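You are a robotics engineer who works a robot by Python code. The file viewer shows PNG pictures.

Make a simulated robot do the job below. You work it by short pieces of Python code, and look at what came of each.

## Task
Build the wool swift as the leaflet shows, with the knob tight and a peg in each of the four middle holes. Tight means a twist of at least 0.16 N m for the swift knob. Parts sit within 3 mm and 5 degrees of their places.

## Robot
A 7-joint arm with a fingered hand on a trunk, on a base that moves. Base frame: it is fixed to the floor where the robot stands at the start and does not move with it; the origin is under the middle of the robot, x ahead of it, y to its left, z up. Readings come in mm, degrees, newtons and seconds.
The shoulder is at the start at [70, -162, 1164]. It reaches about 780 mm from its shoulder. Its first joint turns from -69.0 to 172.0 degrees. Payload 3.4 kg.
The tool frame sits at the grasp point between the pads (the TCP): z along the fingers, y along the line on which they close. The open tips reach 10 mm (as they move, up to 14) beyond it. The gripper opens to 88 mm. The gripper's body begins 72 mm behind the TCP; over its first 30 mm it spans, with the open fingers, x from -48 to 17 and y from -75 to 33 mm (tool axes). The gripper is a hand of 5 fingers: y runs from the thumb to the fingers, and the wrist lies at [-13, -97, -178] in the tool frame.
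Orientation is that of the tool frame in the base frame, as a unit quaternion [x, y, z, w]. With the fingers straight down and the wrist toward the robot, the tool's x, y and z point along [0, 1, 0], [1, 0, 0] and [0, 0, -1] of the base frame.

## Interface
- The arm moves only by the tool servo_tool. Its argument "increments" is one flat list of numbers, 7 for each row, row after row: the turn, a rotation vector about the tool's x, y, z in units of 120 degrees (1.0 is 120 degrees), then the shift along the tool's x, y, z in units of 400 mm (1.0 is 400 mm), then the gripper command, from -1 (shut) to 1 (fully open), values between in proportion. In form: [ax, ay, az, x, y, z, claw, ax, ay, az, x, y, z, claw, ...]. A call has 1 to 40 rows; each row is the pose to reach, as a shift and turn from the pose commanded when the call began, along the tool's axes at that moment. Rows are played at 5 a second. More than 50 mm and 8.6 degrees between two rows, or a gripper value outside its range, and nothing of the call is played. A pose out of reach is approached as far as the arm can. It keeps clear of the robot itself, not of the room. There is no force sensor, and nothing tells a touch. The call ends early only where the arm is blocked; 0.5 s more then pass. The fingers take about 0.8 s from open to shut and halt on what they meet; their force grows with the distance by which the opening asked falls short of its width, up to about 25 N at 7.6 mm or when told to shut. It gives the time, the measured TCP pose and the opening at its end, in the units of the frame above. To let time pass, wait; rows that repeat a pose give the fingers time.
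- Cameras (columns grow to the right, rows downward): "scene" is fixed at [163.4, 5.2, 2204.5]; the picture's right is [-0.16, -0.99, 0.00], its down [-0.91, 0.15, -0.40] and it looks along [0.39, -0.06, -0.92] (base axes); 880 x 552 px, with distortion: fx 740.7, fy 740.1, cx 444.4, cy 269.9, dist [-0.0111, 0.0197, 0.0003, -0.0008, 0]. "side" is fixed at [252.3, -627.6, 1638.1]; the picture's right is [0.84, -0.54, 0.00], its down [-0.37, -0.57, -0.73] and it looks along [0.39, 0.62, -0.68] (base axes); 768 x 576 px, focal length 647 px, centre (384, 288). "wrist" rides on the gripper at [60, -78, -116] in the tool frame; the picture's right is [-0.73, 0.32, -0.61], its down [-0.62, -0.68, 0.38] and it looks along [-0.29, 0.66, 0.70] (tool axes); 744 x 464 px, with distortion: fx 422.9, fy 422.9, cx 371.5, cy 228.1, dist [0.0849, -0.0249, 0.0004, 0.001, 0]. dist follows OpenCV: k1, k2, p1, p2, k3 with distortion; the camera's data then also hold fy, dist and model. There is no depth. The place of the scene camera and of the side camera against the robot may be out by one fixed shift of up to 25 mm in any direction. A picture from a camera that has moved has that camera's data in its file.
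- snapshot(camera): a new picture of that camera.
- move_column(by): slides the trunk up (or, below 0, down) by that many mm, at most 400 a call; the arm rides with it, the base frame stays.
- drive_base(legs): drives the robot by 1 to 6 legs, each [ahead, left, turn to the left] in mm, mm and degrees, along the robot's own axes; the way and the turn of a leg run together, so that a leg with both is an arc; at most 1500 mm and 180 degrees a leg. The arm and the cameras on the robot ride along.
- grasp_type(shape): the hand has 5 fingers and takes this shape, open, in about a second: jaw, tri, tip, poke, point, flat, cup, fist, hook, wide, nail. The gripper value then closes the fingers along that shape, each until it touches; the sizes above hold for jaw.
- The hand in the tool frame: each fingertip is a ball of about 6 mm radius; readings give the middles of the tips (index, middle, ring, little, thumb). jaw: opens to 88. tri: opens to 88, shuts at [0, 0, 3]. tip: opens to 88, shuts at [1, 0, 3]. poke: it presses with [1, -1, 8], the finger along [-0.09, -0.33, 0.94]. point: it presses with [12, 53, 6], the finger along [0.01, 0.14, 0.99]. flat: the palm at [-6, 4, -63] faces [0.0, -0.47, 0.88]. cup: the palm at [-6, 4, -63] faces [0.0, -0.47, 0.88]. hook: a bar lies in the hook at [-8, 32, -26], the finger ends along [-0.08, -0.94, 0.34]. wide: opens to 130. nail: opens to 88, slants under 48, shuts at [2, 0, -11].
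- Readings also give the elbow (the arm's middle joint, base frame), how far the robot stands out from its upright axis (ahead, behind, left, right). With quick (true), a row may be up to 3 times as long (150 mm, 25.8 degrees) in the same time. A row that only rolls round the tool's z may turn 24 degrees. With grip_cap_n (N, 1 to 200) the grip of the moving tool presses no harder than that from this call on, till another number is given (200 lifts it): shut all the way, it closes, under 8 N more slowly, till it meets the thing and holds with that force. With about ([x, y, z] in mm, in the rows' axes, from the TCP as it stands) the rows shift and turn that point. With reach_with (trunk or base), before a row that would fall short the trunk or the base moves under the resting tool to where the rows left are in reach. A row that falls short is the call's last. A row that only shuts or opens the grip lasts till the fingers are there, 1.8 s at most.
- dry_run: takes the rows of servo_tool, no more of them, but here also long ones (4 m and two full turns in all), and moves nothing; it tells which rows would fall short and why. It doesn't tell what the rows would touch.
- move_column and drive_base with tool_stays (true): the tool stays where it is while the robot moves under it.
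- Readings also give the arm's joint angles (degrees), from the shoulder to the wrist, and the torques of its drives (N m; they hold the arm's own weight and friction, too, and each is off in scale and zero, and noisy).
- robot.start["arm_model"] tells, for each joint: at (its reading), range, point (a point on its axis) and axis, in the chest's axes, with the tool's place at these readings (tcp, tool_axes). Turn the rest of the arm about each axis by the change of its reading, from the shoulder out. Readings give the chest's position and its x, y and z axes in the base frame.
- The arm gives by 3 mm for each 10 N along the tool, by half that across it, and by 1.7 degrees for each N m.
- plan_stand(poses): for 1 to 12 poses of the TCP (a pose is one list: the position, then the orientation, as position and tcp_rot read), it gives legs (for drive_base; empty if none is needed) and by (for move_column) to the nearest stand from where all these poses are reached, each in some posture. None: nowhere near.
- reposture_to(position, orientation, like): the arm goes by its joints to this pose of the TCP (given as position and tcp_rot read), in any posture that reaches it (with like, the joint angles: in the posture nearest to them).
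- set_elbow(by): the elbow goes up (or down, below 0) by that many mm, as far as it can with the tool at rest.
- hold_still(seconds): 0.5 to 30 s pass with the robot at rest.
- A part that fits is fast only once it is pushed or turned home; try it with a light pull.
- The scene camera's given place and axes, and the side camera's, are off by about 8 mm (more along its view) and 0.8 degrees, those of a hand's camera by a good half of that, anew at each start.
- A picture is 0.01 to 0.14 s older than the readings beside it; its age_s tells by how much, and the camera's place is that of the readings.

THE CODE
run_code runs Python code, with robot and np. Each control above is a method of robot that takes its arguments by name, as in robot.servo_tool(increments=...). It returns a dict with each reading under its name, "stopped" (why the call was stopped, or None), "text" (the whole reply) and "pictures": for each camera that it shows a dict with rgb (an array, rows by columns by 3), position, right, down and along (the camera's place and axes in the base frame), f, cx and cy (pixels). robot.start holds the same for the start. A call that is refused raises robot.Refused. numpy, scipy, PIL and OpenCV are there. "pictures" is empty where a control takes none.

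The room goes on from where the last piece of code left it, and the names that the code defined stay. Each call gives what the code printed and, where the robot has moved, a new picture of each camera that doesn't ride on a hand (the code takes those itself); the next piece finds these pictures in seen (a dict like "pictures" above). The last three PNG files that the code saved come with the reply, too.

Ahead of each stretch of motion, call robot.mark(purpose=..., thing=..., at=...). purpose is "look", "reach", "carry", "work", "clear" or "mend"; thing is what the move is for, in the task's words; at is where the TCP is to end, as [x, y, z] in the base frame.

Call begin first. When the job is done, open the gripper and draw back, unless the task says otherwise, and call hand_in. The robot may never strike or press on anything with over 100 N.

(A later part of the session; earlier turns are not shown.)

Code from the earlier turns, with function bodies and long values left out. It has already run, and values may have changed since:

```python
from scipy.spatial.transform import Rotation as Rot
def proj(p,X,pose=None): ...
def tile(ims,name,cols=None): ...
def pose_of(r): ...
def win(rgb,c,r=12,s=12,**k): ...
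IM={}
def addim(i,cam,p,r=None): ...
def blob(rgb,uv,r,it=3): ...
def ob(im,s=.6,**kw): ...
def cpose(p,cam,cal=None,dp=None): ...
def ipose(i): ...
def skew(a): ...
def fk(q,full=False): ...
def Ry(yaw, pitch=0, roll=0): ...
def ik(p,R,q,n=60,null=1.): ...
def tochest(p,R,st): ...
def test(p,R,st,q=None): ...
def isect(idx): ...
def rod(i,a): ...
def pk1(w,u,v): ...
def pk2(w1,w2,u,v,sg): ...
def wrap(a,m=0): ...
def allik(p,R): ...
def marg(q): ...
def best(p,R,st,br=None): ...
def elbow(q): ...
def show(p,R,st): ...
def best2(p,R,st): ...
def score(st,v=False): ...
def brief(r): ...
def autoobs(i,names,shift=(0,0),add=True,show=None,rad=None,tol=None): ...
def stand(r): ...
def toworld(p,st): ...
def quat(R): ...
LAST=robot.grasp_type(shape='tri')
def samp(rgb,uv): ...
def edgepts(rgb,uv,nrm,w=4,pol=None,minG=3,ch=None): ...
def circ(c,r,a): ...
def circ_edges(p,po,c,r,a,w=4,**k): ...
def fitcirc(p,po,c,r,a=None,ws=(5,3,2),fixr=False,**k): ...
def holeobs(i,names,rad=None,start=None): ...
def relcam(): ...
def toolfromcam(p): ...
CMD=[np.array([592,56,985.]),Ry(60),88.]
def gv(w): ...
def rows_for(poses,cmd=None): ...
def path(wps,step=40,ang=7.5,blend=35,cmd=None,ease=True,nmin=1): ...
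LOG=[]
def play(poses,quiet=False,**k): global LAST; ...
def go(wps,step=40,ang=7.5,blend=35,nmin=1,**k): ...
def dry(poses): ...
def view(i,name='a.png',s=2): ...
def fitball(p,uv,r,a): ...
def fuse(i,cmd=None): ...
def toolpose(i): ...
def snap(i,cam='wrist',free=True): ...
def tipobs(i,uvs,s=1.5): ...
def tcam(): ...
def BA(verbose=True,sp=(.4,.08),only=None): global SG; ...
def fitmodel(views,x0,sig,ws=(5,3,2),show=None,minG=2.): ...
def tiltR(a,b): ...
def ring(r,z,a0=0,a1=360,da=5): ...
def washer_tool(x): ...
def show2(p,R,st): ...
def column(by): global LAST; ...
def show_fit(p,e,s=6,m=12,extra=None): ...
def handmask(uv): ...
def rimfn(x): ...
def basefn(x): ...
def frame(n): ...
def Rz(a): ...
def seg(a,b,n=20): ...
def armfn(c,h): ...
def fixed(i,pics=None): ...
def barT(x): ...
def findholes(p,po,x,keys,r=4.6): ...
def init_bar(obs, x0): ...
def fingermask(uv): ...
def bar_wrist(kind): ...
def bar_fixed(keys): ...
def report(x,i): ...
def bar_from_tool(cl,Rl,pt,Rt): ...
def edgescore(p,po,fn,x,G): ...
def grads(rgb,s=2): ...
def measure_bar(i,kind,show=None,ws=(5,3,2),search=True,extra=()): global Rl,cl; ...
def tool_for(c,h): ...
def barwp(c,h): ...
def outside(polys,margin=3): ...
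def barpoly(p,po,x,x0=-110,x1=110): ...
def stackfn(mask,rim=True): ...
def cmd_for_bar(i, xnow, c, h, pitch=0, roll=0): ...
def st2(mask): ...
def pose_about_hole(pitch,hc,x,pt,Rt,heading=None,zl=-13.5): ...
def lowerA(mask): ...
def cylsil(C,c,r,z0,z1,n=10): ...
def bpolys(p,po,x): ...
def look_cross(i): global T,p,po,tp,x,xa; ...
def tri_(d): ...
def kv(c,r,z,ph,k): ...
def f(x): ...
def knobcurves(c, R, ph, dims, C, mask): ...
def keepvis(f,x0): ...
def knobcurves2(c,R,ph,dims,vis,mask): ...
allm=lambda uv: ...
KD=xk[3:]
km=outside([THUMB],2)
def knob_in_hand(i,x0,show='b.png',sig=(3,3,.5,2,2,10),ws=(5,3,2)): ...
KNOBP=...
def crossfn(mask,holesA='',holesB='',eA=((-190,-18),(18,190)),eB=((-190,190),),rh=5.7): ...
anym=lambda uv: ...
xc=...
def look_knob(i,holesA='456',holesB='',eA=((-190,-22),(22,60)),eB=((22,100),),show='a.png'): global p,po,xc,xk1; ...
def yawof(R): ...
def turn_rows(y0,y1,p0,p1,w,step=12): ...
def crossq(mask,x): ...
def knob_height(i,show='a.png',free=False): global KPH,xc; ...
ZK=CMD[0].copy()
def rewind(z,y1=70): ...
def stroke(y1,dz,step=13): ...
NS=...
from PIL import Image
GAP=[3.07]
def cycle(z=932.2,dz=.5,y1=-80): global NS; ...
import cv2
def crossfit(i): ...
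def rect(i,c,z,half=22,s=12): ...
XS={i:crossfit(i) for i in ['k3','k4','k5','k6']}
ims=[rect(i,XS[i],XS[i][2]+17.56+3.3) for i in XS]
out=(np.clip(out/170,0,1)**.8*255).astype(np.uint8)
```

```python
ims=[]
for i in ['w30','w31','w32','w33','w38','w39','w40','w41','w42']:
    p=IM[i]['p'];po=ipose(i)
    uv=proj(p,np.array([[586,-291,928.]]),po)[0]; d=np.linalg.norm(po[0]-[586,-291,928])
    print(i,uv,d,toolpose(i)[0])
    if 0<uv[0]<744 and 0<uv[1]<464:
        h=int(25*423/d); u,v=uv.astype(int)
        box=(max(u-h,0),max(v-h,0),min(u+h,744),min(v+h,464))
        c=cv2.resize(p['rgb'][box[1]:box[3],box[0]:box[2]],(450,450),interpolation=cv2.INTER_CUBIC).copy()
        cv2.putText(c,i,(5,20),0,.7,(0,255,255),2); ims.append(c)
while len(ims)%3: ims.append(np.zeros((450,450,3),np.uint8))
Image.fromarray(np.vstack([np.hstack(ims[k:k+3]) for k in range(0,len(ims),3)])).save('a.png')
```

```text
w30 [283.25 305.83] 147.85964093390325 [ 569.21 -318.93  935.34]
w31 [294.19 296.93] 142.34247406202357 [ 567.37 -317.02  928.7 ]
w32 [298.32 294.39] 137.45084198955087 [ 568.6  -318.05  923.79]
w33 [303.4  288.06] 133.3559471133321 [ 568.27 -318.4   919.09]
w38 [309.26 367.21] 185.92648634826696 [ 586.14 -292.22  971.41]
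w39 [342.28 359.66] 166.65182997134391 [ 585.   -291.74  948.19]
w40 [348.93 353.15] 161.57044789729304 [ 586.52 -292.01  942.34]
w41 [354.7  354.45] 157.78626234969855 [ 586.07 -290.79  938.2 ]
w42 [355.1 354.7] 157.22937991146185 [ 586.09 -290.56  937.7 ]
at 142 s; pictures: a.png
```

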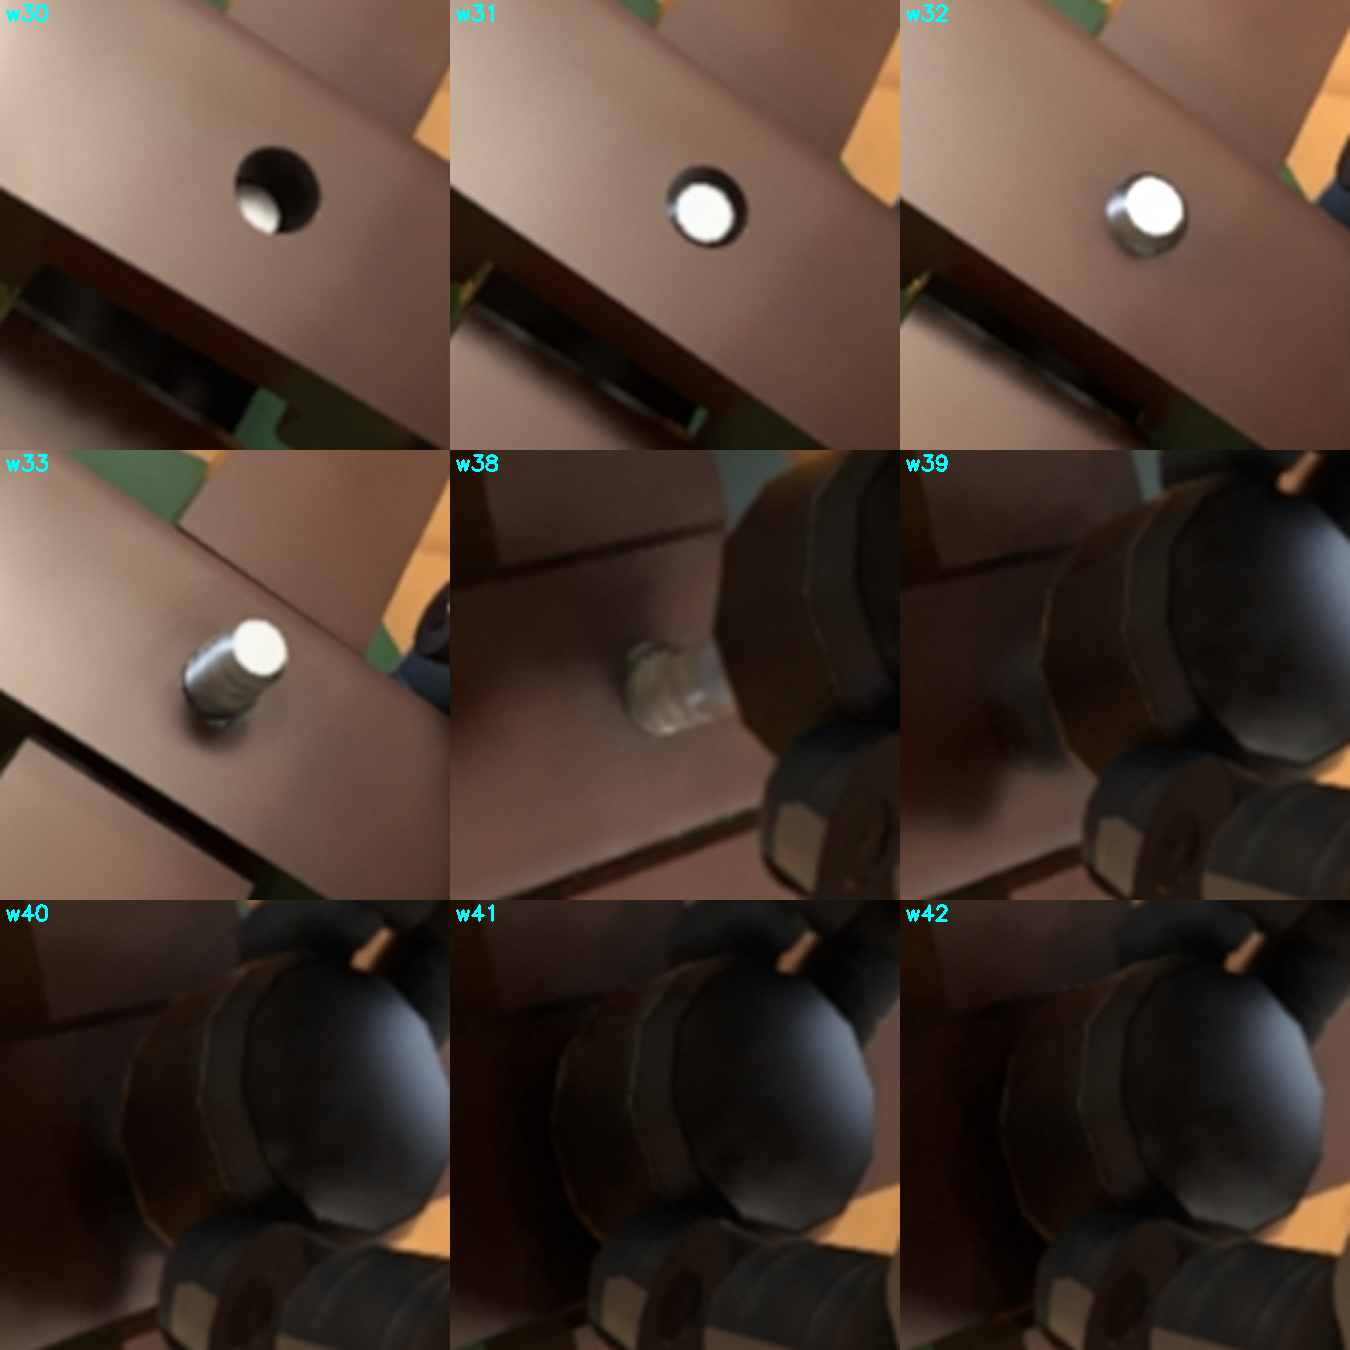

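```python
def sideview(i,c,z0,z1,half=9,s=30):
    p=IM[i]['p'];po=ipose(i); d=po[0][:2]-np.array(c[:2]); d/=np.linalg.norm(d); t=np.array([-d[1],d[0]])
    g=np.arange(-half,half,1/s); h=np.arange(z1,z0,-1/s); U,V=np.meshgrid(g,h)
    X=np.c_[c[0]+t[0]*U.ravel(),c[1]+t[1]*U.ravel(),V.ravel()]
    uv=proj(p,X,po).reshape(U.shape+(2,)).astype(np.float32)
    im=cv2.remap(p['rgb'],uv[...,0],uv[...,1],cv2.INTER_CUBIC).astype(float)
    im=(np.clip(im/np.percentile(im,97),0,1)**.7*255).astype(np.uint8).copy()
    for z in range(int(z0)+1,int(z1)+1):
        y=int((z1-z)*s); cv2.line(im,(0,y),(12,y),(0,255,255),1)
        if z%2==0: cv2.putText(im,str(z),(14,y+4),0,.45,(0,255,255),1)
    cv2.putText(im,i+' el %.0f'%np.degrees(np.arctan2(po[0][2]-928,np.linalg.norm(po[0][:2]-c[:2]))),(200,20),0,.7,(0,255,255),2)
    return im
c=np.array([586,-291.])
Image.fromarray(np.hstack([sideview(i,c,912,942) for i in ['w33','w38']])).save('a.png')
ims=[]
for i in IM:
    if not i.startswith('w'): continue
    p=IM[i]['p'];po=ipose(i); X=np.array([[586,-291,925.]]); Y=(X-po[0])@po[1]
    uv=proj(p,X,po)[0]
    if Y[0,2]>20 and 0<uv[0]<744 and 0<uv[1]<464: print(i,uv,np.linalg.norm(Y).round())
```

```text
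w0 [573.52 324.81] 687.0
w1 [475.75 348.6 ] 779.0
w7 [300.65 375.  ] 193.0
w8 [332.96 369.12] 169.0
w9 [357.19 359.97] 157.0
w10 [414.6  345.66] 133.0
w16 [264.21 325.23] 175.0
w17 [282.83 333.81] 164.0
w18 [288.05 320.54] 156.0
w19 [308.02 306.12] 141.0
w20 [306.54 306.81] 143.0
w21 [310.73 303.48] 139.0
w22 [339.61 290.95] 127.0
w27 [248.1  334.23] 175.0
w28 [272.6 304.8] 157.0
w29 [273.84 309.84] 156.0
w30 [279.96 308.83] 150.0
w31 [290.59 300.04] 145.0
w32 [294.52 297.65] 140.0
w33 [299.42 291.5 ] 136.0
w34 [306.9  287.22] 133.0
w38 [305.58 368.47] 188.0
w39 [337.82 361.14] 169.0
w40 [344.28 354.74] 164.0
w41 [349.85 356.06] 160.0
w42 [350.19 356.34] 160.0
w43 [346.09 352.15] 159.0
w44 [352.17 354.12] 160.0
w45 [352.76 354.88] 158.0
at 142 s; pictures: a.png
```

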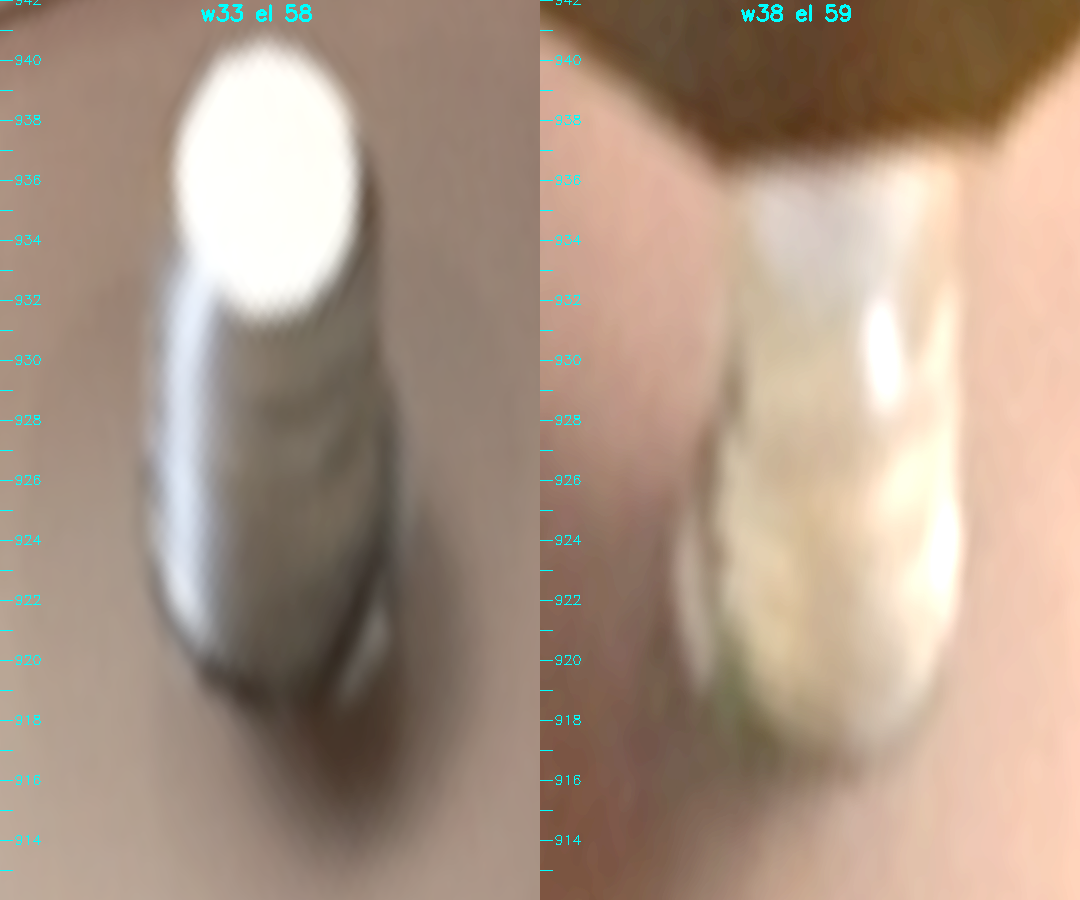

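```python
Image.fromarray(np.hstack([sideview(i,c,890,944,half=8,s=18) for i in ['w7','w8','w10','w16','w27']])).save('a.png')
# texture of the knob top
ims=[]
for i in XS:
    r=rect(i,XS[i],XS[i][2]+17.56+3.0,half=18,s=14).astype(float).mean(2)
    hp=cv2.GaussianBlur(r,(0,0),4)-cv2.GaussianBlur(r,(0,0),25)
    ims.append(np.clip(128+hp*25,0,255).astype(np.uint8))
Image.fromarray(np.vstack([np.hstack(ims[:2]),np.hstack(ims[2:])])).save('b.png')
```

```text
at 142 s; pictures: a.png, b.png
```

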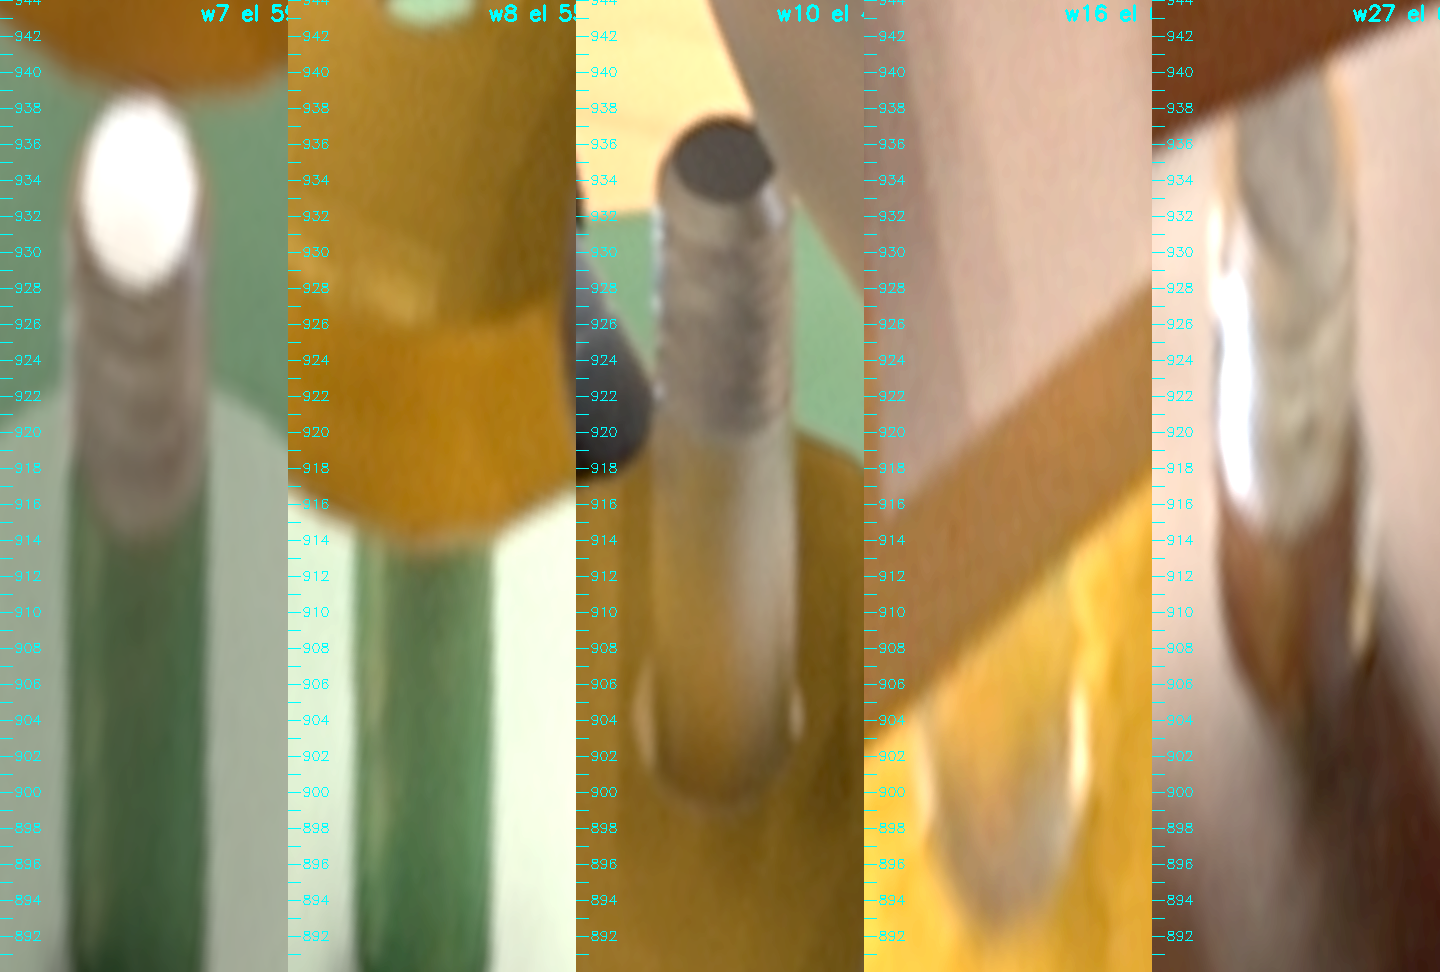

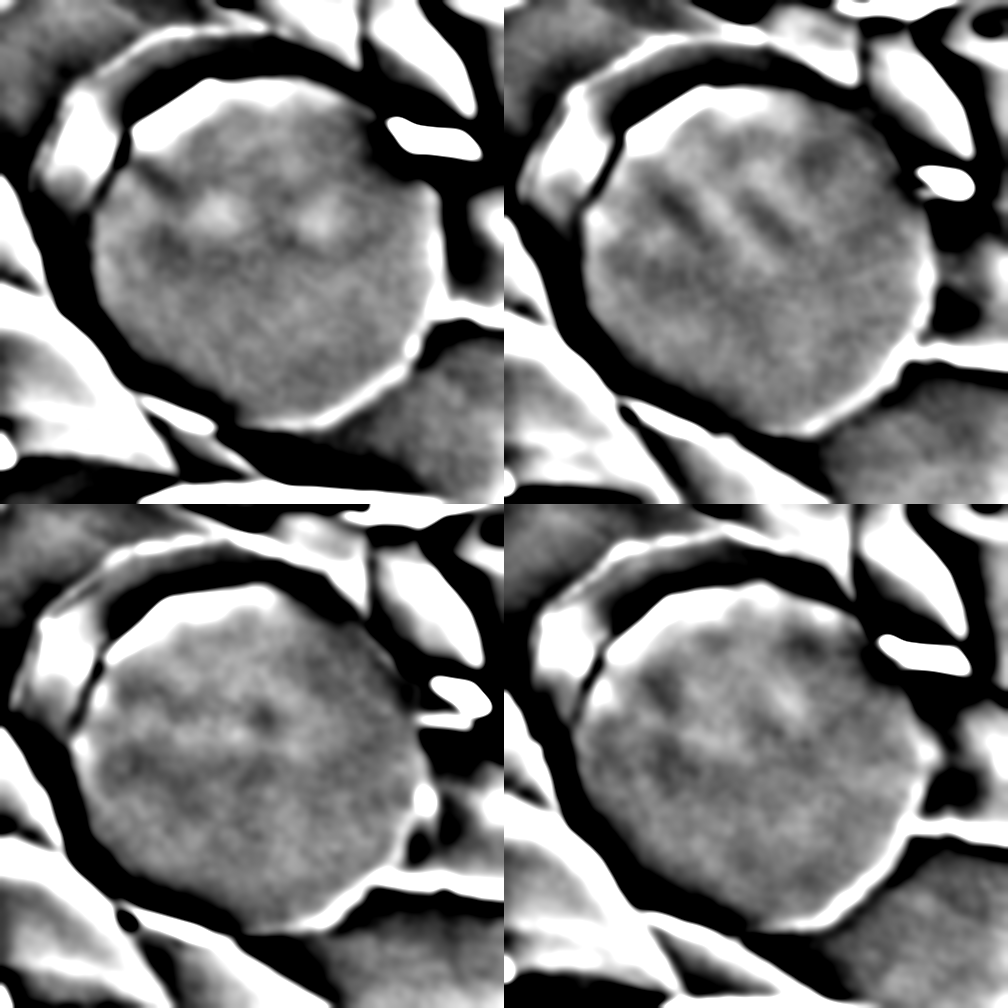

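```python
def knob2(i,show=None):
    # joint fit with a better phase search
    p=IM[i]['p'];po=ipose(i); x=crossfit(i); res=[]
    G=grads(p['rgb'],1.0); best=None
    for z in np.arange(-1,5,.25):
        for ph in np.arange(0,30,2):
            c=x[:3]+[0,0,z]; vis=knobcurves(c,np.eye(3),ph,KD2,po[0],km); s=edgescore(p,po,lambda _:knobcurves2(c,np.eye(3),ph,KD2,vis,km),None,G)/len(vis)
            if best is None or s>best[0]: best=(s,z,ph,vis)
    _,z,ph,vis=best
    y=fitmodel([(p,po,lambda q:knobcurves2(x[:3]+q[:3],np.eye(3),q[3],KD2,vis,km))],[0,0,z,ph],[.03,.03,3,10],ws=(2,1.5),minG=.8,show=show)
    print(i,'gap %.2f phase %.1f'%(y[2],y[3]%30)); return x,y
# shared dims from k3..k6
ph0={'k3':12,'k4':15,'k5':24,'k6':24}; z0={'k3':3.9,'k4':3.5,'k5':3.05,'k6':2.6}
views=[]
for n,i in enumerate(XS):
    p=IM[i]['p'];po=ipose(i); vis=knobcurves(XS[i][:3]+[0,0,z0[i]],np.eye(3),ph0[i],KD,po[0],km)
    views.append((p,po,(lambda q,n=n,i=i,vis=vis:knobcurves2(XS[i][:3]+[q[12],q[13],q[n]],np.eye(3),q[4+n],q[8:12],vis,km))))
q=fitmodel(views,[*z0.values(),*ph0.values(),*KD,0,0],[2]*4+[10]*4+[.5,.5,.5,.5,.3,.3],ws=(3,2,1.5),minG=.8,show='a.png')
KD2=q[8:12]
```

```text
fit [ 3.13  2.94  2.51  2.15 14.1  15.92 25.73 26.16 13.   18.3  14.57 13.11 -0.21  0.27] +- [0.36 0.36 0.37 0.36 1.31 0.87 0.89 0.96 0.04 0.1  0.06 0.1  0.15 0.23] med px 0.23 n 250
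at 142 s; pictures: a.png
```

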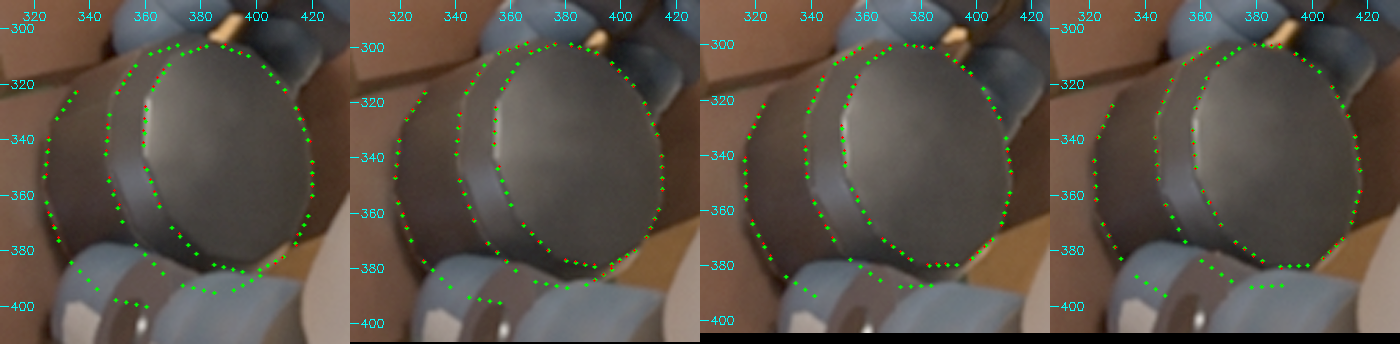

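```python
KOFF=q[12:14].copy()
def knob2(i,show=None):
    p=IM[i]['p'];po=ipose(i); x=crossfit(i); x[:2]+=KOFF
    G=grads(p['rgb'],1.0); cand=[]
    for ph in (0,6,12,18,24):
        best=None
        for z in np.arange(-1.5,4,.4):
            c=x[:3]+[0,0,z]; vis=knobcurves(c,np.eye(3),ph,KD2,po[0],km); s=edgescore(p,po,lambda _:knobcurves2(c,np.eye(3),ph,KD2,vis,km),None,G)/len(vis)
            if best is None or s>best[0]: best=(s,z,ph,vis)
        cand.append(best)
    import io,contextlib
    out=[]
    for s,z,ph,vis in cand:
        b=io.StringIO()
        with contextlib.redirect_stdout(b):
            y=fitmodel([(p,po,lambda q:knobcurves2(x[:3]+q[:3],np.eye(3),q[3],KD2,vis,km))],[0,0,z,ph],[.03,.03,3,10],ws=(3,2,1.5),minG=.8)
        out.append((float(b.getvalue().split('med px')[1].split()[0]),y[2],y[3]%30))
    out.sort(); print(i,'gap %.2f phase %.1f'%out[0][1:],np.round(out,2).tolist()); x[:2]-=KOFF
    return x,out[0]
GAP=[]
for i in XS: GAP.append(knob2(i)[1][1])
def cycle(z=932.2,dz=.5,y1=-80):
    global NS,xc
    h0=xc[3]
    if not rewind(z): print('rewind failed',LAST['stopped']); return False
    print('grip',LAST['gripper_width'],LAST['position'])
    ok=stroke(y1,dz); NS+=1; i='k%d'%NS
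    snap(i,free=False); xc,y=knob2(i); XS[i]=xc.copy(); GAP.append(y[1])
    return ok and GAP[-2]-GAP[-1]>.2 and abs(xc[3]-h0)<3
def showk(ids):
    ims=[]
    for i in ids:
        r=rect(i,XS[i],XS[i][2]+KD2[1]+2,half=19,s=10); g=r.astype(float).mean(2)
        hp=cv2.GaussianBlur(g,(0,0),3)-cv2.GaussianBlur(g,(0,0),18)
        ims.append(np.vstack([(np.clip(r/170,0,1)**.8*255).astype(np.uint8),np.repeat(np.clip(128+hp*25,0,255).astype(np.uint8)[...,None],3,2)]))
    Image.fromarray(np.hstack(ims)).save('a.png')
for _ in range(2):
    if not cycle(): break
print(GAP); showk(list(XS)[-4:])
```

```text
fit [ 584.78 -290.38  921.91  -36.24 -126.03    0.1     0.04] +- [0.11 0.24 0.29 0.08 0.1  0.12 0.11] med px 0.08 n 97
k3 gap 3.12 phase 18.0 [[0.2, 3.12, 17.99], [0.27, 3.21, 3.75], [0.28, 3.17, 22.01], [0.3, 3.11, 15.58], [0.3, 3.16, 27.56]]
fit [ 586.71 -291.15  921.41  -35.62 -124.52    0.01    0.01] +- [0.11 0.27 0.31 0.08 0.12 0.13 0.1 ] med px 0.07 n 95
k4 gap 2.93 phase 18.0 [[0.24, 2.93, 18.03], [0.24, 2.95, 16.07], [0.25, 2.96, 14.55], [0.27, 2.94, 15.55], [0.34, 2.92, 25.55]]
fit [ 585.94 -291.77  921.75  -35.22 -124.08    0.02    0.05] +- [0.11 0.27 0.31 0.08 0.12 0.13 0.1 ] med px 0.07 n 95
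k5 gap 2.49 phase 25.5 [[0.16, 2.49, 25.49], [0.19, 2.49, 25.62], [0.19, 2.5, 25.68], [0.22, 2.45, 27.26], [0.31, 2.51, 17.2]]
fit [ 586.61 -291.04  922.4   -35.29 -124.14   -0.06    0.02] +- [0.11 0.24 0.28 0.08 0.11 0.12 0.11] med px 0.09 n 96
k6 gap 2.13 phase 25.9 [[0.22, 2.13, 25.87], [0.22, 2.14, 26.02], [0.23, 2.15, 25.64], [0.26, 2.15, 0.15], [0.3, 2.19, 13.19]]
grip 19.0 [587.5, -290.8, 935.0]
t 150.0 p [ 583.9 -291.9  934. ] yaw -80.24 z [-0.23 -0.02] w 17.5 stop None
   q [-10.4, 8.4, 37.5, 97.1, -19.5, -75.4, 62.6] tq [2.73, 6.3, 1.41, 5.06, -0.68, 0.52, 0.13] base [216.2, 107.5, 14.6] chest [219.2, 107.5, 1425.6] elb [314.0, -97.4, 1122.0]
   err [-2.11 -1.85  2.3 ] [-0.02  0.23 -0.24] tips [[7.9, 14.6, 4.0], [-9.3, 13.2, 2.8], [0.6, -17.9, 2.5]]
fit [ 586.42 -291.48  921.89  -35.18 -123.97    0.      0.06] +- [0.1  0.26 0.31 0.09 0.11 0.13 0.1 ] med px 0.07 n 96
k7 gap 1.51 phase 19.0 [[0.24, 1.51, 19.01], [0.24, 1.52, 19.05], [0.26, 1.51, 19.26], [0.27, 1.41, 23.75], [0.29, 1.45, 10.67]]
grip 18.7 [587.3, -292.5, 934.5]
t 158.7 p [ 580.6 -293.7  932.3] yaw -80.13 z [-0.11 -0.01] w 16.1 stop None
   q [-13.3, 11.9, 33.6, 97.1, -16.7, -76.6, 67.3] tq [5.62, 6.59, 0.24, 6.91, 0.32, 1.55, 0.43] base [216.0, 107.4, 14.6] chest [218.7, 107.0, 1424.3] elb [304.8, -116.9, 1128.6]
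   err [-5.41 -3.65  0.6 ] [-0.01  0.11 -0.13] tips [[6.3, 15.5, 2.9], [-8.1, 9.4, 2.4], [-5.9, -13.8, 1.6]]
fit [ 586.29 -290.39  921.67  -34.32 -123.97    0.02    0.03] +- [0.12 0.33 0.37 0.08 2.   0.13 0.1 ] med px 0.08 n 84
k8 gap 0.63 phase 10.8 [[0.21, 0.63, 10.79], [0.22, 0.61, 13.24], [0.26, 0.64, 10.69], [0.27, 0.64, 6.9], [0.33, 0.64, 22.74]]
[np.float64(3.1235878568178435), np.float64(2.9301956751675147), np.float64(2.494269698955479), np.float64(2.134347161441023), np.float64(1.5090768435803126), np.float64(0.6298434240007804)]
at 159 s; pictures: scene, side, a.png
```

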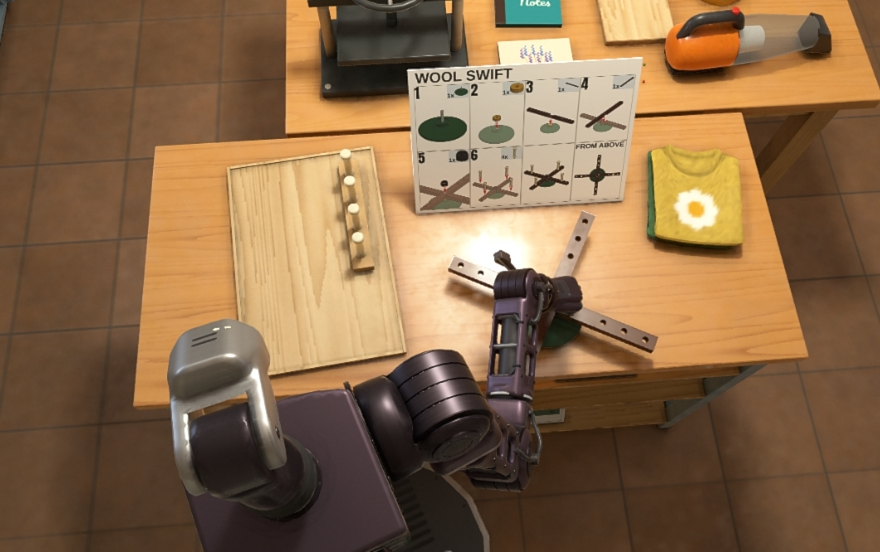

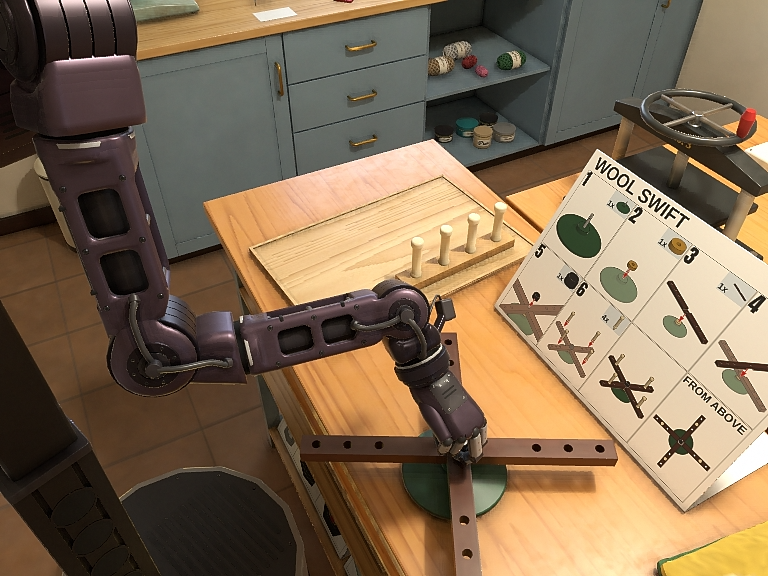

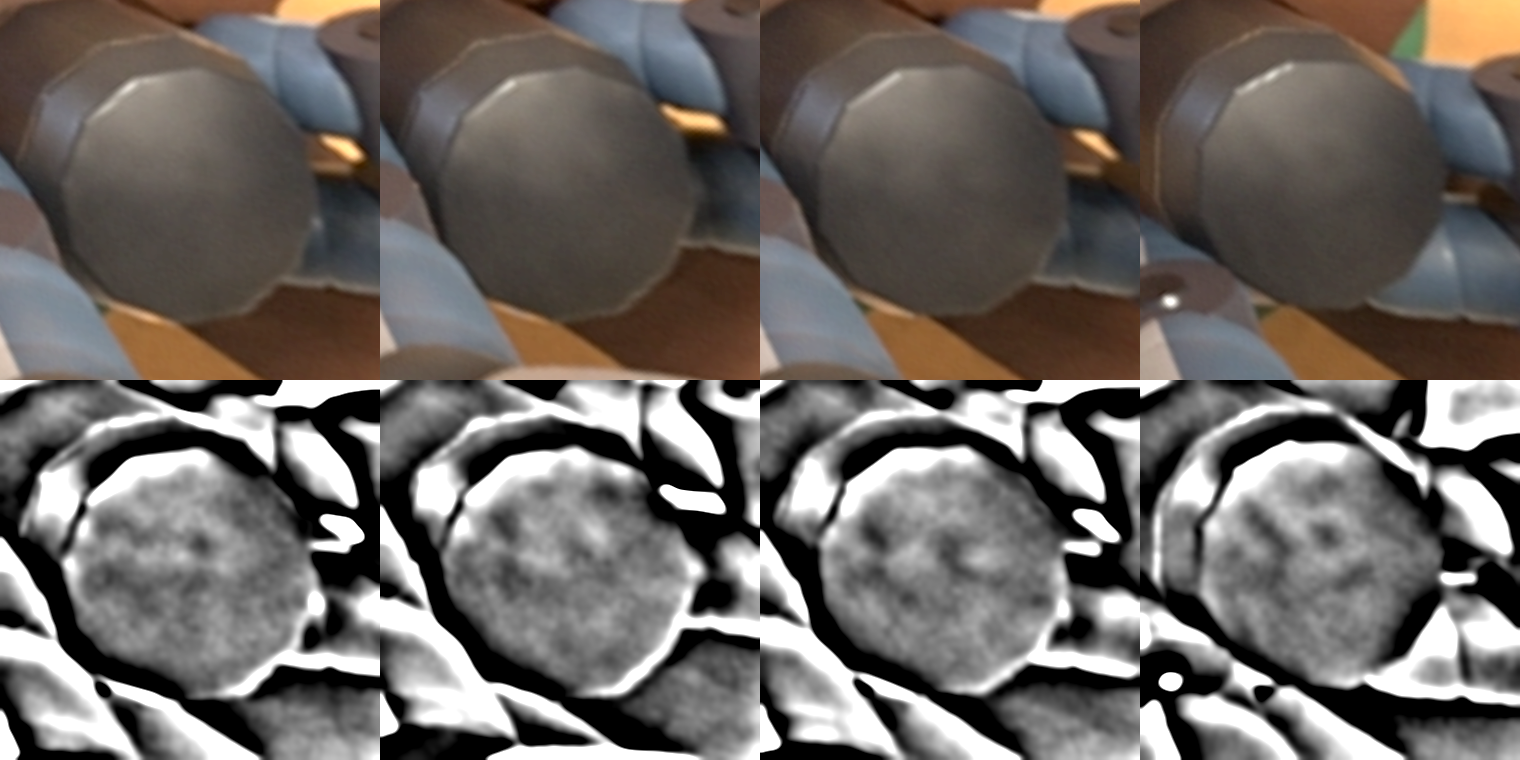

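```python
Image.fromarray(np.hstack([cv2.resize(IM[i]['p']['rgb'][200:464,200:520],None,fx=2.4,fy=2.4,interpolation=cv2.INTER_CUBIC) for i in ('k7','k8')])).save('a.png')
print(LAST['text'])
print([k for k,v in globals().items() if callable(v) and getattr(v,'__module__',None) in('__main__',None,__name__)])
print(robot.start['arm_model'])
for L in LOG[-14:]: print(round(yawof(L[1])),L[3]['joint angles'],L[3]['joint torques'],np.round(np.array(L[3]['position'])-L[0],1),L[3]['gripper_width'])
```

```text
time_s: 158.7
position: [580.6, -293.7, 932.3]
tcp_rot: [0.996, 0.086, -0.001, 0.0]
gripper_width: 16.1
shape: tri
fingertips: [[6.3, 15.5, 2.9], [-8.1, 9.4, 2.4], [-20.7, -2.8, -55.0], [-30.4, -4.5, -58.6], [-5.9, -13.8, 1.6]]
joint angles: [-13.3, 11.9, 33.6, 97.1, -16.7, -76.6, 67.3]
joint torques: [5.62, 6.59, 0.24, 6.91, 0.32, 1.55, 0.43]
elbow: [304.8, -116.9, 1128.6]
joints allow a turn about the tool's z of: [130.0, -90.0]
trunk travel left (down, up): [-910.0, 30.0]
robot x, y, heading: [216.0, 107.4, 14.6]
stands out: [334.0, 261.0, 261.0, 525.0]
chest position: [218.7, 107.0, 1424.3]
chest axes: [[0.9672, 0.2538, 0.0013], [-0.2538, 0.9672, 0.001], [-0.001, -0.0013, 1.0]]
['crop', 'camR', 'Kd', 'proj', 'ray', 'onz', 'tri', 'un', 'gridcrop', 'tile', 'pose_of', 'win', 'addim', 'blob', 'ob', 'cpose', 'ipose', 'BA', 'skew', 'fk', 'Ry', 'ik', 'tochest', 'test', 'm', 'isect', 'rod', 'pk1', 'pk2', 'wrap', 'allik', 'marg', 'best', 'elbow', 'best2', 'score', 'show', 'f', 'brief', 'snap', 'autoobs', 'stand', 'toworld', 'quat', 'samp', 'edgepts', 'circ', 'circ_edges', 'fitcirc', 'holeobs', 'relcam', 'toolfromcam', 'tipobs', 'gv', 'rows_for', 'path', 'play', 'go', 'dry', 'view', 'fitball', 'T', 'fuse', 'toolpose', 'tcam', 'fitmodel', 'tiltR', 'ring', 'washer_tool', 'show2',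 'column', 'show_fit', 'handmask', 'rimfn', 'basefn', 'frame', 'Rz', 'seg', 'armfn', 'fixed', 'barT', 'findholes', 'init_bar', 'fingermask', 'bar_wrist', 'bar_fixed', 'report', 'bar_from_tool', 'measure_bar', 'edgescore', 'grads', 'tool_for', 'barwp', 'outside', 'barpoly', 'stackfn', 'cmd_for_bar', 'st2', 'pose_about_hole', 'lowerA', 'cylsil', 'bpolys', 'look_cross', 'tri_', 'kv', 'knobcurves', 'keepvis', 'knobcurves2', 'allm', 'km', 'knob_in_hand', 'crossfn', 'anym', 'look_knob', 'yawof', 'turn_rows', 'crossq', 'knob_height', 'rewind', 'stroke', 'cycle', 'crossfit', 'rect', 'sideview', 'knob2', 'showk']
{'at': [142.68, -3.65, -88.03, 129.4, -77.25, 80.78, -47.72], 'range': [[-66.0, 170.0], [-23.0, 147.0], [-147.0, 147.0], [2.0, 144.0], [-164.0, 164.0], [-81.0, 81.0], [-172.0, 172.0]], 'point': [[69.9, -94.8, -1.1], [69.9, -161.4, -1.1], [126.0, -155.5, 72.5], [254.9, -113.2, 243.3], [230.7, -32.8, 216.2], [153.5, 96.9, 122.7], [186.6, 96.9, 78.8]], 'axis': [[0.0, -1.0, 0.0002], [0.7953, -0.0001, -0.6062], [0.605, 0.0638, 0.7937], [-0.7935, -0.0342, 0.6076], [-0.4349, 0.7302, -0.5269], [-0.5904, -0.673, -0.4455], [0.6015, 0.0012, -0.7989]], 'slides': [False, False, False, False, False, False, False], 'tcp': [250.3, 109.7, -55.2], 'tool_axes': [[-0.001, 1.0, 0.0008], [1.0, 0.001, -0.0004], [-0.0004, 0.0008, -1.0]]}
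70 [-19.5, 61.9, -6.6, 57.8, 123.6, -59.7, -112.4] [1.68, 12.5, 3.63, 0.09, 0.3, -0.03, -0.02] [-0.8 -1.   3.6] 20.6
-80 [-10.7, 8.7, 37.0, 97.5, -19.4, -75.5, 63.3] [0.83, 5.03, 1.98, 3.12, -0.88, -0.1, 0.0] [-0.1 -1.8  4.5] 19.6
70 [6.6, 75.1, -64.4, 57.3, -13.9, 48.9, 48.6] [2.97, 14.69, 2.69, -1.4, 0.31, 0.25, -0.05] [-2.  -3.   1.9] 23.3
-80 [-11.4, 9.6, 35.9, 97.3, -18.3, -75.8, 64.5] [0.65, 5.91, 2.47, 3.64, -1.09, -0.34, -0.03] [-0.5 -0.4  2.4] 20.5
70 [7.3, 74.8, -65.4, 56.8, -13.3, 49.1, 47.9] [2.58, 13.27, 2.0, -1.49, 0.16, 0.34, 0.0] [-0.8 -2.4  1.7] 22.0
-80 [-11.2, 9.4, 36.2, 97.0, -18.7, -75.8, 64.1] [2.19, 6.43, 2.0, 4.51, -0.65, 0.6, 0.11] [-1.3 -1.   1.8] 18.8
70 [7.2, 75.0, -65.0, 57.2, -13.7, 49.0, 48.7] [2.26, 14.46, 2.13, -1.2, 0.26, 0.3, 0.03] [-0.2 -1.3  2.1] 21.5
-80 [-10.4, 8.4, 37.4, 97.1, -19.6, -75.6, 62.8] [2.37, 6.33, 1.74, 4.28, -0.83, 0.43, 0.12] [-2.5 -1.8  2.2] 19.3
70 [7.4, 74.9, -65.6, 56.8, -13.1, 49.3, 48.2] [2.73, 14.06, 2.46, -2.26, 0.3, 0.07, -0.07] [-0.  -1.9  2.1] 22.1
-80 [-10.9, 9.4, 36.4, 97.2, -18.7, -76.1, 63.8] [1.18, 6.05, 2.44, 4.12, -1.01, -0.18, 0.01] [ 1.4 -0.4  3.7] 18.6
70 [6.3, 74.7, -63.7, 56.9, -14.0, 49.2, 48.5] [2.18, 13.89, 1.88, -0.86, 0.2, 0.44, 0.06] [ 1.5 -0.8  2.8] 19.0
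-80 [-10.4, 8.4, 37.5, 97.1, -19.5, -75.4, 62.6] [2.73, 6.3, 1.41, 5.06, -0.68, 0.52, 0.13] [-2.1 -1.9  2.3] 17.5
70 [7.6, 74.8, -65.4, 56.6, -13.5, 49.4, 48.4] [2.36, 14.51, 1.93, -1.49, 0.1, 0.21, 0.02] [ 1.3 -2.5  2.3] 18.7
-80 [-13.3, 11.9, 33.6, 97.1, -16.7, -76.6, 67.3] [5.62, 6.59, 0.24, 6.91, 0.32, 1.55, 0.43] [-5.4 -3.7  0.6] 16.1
at 159 s; pictures: a.png
```

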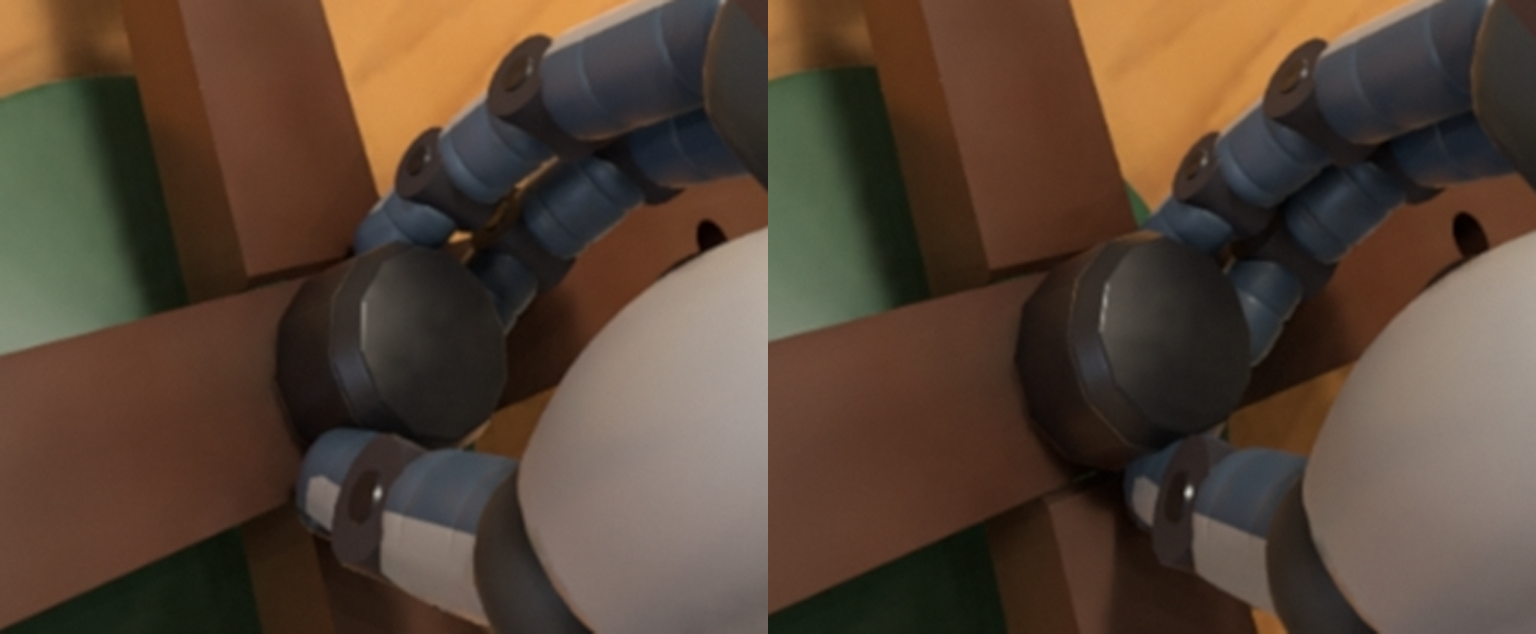

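```python
AM=robot.start['arm_model']
def jac(r):
    q=np.array(r['joint angles']); P=[np.array(a,float) for a in AM['point']]; A=[np.array(a,float) for a in AM['axis']]; t=np.array(AM['tcp'],float); Rt=np.array(AM['tool_axes']).T
    for k in range(7):
        R=Rot.from_rotvec(A[k]/np.linalg.norm(A[k])*np.radians(q[k]-AM['at'][k])).as_matrix()
        for j in range(k+1,7): P[j]=P[k]+R@(P[j]-P[k]); A[j]=R@A[j]
        t=P[k]+R@(t-P[k]); Rt=R@Rt
    return P,A,t,Rt
def JT(r,about=None):
    P,A,t,Rt=jac(r); p,R=pose_of(r); W=R@Rt.T   # chest->world by the measured tool
    c=np.zeros(3) if about is None else np.array(about)-p
    return np.array([np.r_[np.cross(W@A[k],(W@(t-P[k])+c))/1000,W@A[k]] for k in range(7)])
ends=[L for L in LOG[-14:] if abs(yawof(L[1])+80)<1]
TQ=np.array([L[3]['joint torques'] for L in ends]); base=TQ[[0,1,4]].mean(0)
sg=np.array([.4,.5,.3,.3,.08,.08,.04])
for L,tq in zip(ends,TQ):
    J=JT(L[3],[586.2,-291.2,931]); pri=np.array([30,30,30,.08,.08,2])
    M=np.vstack([J/sg[:,None],np.diag(1/pri)]); w=np.linalg.lstsq(M,np.r_[(tq-base)/sg,np.zeros(6)],rcond=None)[0]
    print(np.round(w,2),'res',np.round(tq-base-J@w,2))
print(np.sqrt(np.diag(np.linalg.inv(M.T@M)))); print(np.round(J,3))
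```

```text
[ 0.97 -0.5  -2.36 -0.02 -0.    0.01] res [-0.02 -0.3  -0.11  0.01 -0.03  0.01  0.  ]
[-0.82  0.01  0.73  0.01  0.   -0.  ] res [ 0.03  0.18 -0.01 -0.02  0.01 -0.01 -0.  ]
[ 4.   -0.46 -0.7   0.04 -0.04  0.04] res [-0.46  0.12  0.26  0.19  0.06  0.02  0.  ]
[ 3.36 -0.33 -0.2  -0.01  0.   -0.02] res [-0.04  0.   -0.13 -0.01 -0.01  0.    0.  ]
[-0.12  0.48  1.64  0.02 -0.   -0.01] res [-0.01  0.12  0.12  0.02  0.02 -0.   -0.  ]
[ 3.42  1.26  1.88 -0.01 -0.02 -0.  ] res [-0.31 -0.01 -0.09  0.09  0.    0.01  0.  ]
[ 9.22  4.94  2.55  0.06 -0.05 -0.13] res [-0.81  0.55  0.28  0.25  0.1   0.03  0.  ]
[0.64 0.72 1.09 0.07 0.08 0.06]
[[ 0.48  0.12  0.19  0.25 -0.97  0.  ]
 [ 0.18 -0.41  0.31 -0.94 -0.24  0.23]
 [-0.12 -0.33  0.11 -0.17 -0.26 -0.95]
 [ 0.23  0.03  0.31 -0.28 -0.92  0.29]
 [ 0.05  0.17 -0.08  0.96 -0.28  0.04]
 [ 0.19 -0.03  0.05 -0.25 -0.79  0.56]
 [ 0.03 -0.01  0.01  0.1  -0.59 -0.8 ]]
at 159 s; pictures: none, as the robot has not moved
```

```python
c=np.array([ZK[0],ZK[1],931.5])
ps_=[(c,CMD[1],41)]+turn_rows(-80,-30,c,c,41,16)
r=robot.dry_run(increments=rows_for(ps_)); print(r['text'][:60])
if 'every row' in r['text']:
    play(ps_); snap('k9',free=True)
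    XS['k9'],y=knob2('k9')
    p,R=toolpose('k9'); print('knob in tool',R.T@(XS['k9'][:3]+[*KOFF,0]-p))
    showk(['k7','k8','k9']); Image.fromarray(IM['k9']['p']['rgb']).resize((1488,928),Image.LANCZOS).save('b.png')
```

```text
every row is in reach
fingertips at the last pose, as now be
t 161.2 p [ 585.8 -291.4  933.3] yaw -30.00 z [-0.14 -0.21] w 41.0 stop None
   q [-34.2, 29.6, 25.5, 98.1, 16.2, -45.4, 38.2] tq [-0.8, 7.36, 3.34, 3.87, -0.17, 0.41, 0.0] base [216.2, 107.5, 14.7] chest [218.9, 107.0, 1423.8] elb [247.8, -219.0, 1191.1]
   err [-0.21 -1.35  1.8 ] [-0.21  0.14  0.  ] tips [[8.0, 25.6, 3.2], [-7.6, 25.3, 3.0], [0.1, -27.0, 2.8]]
fit [ 587.52 -289.72  921.02  -34.74 -123.87    0.02   -0.13] +- [0.12 0.07 0.16 0.04 0.08 0.08 0.08] med px 0.17 n 155
k9 gap 0.53 phase 23.6 [[0.24, 0.53, 23.55], [0.26, 0.58, 19.03], [0.27, 0.42, 0.11], [0.29, 0.57, 15.21], [0.35, 0.51, 12.64]]
knob in tool [ 1.9   0.76 11.45]
at 161 s; pictures: scene, side, a.png, b.png
```

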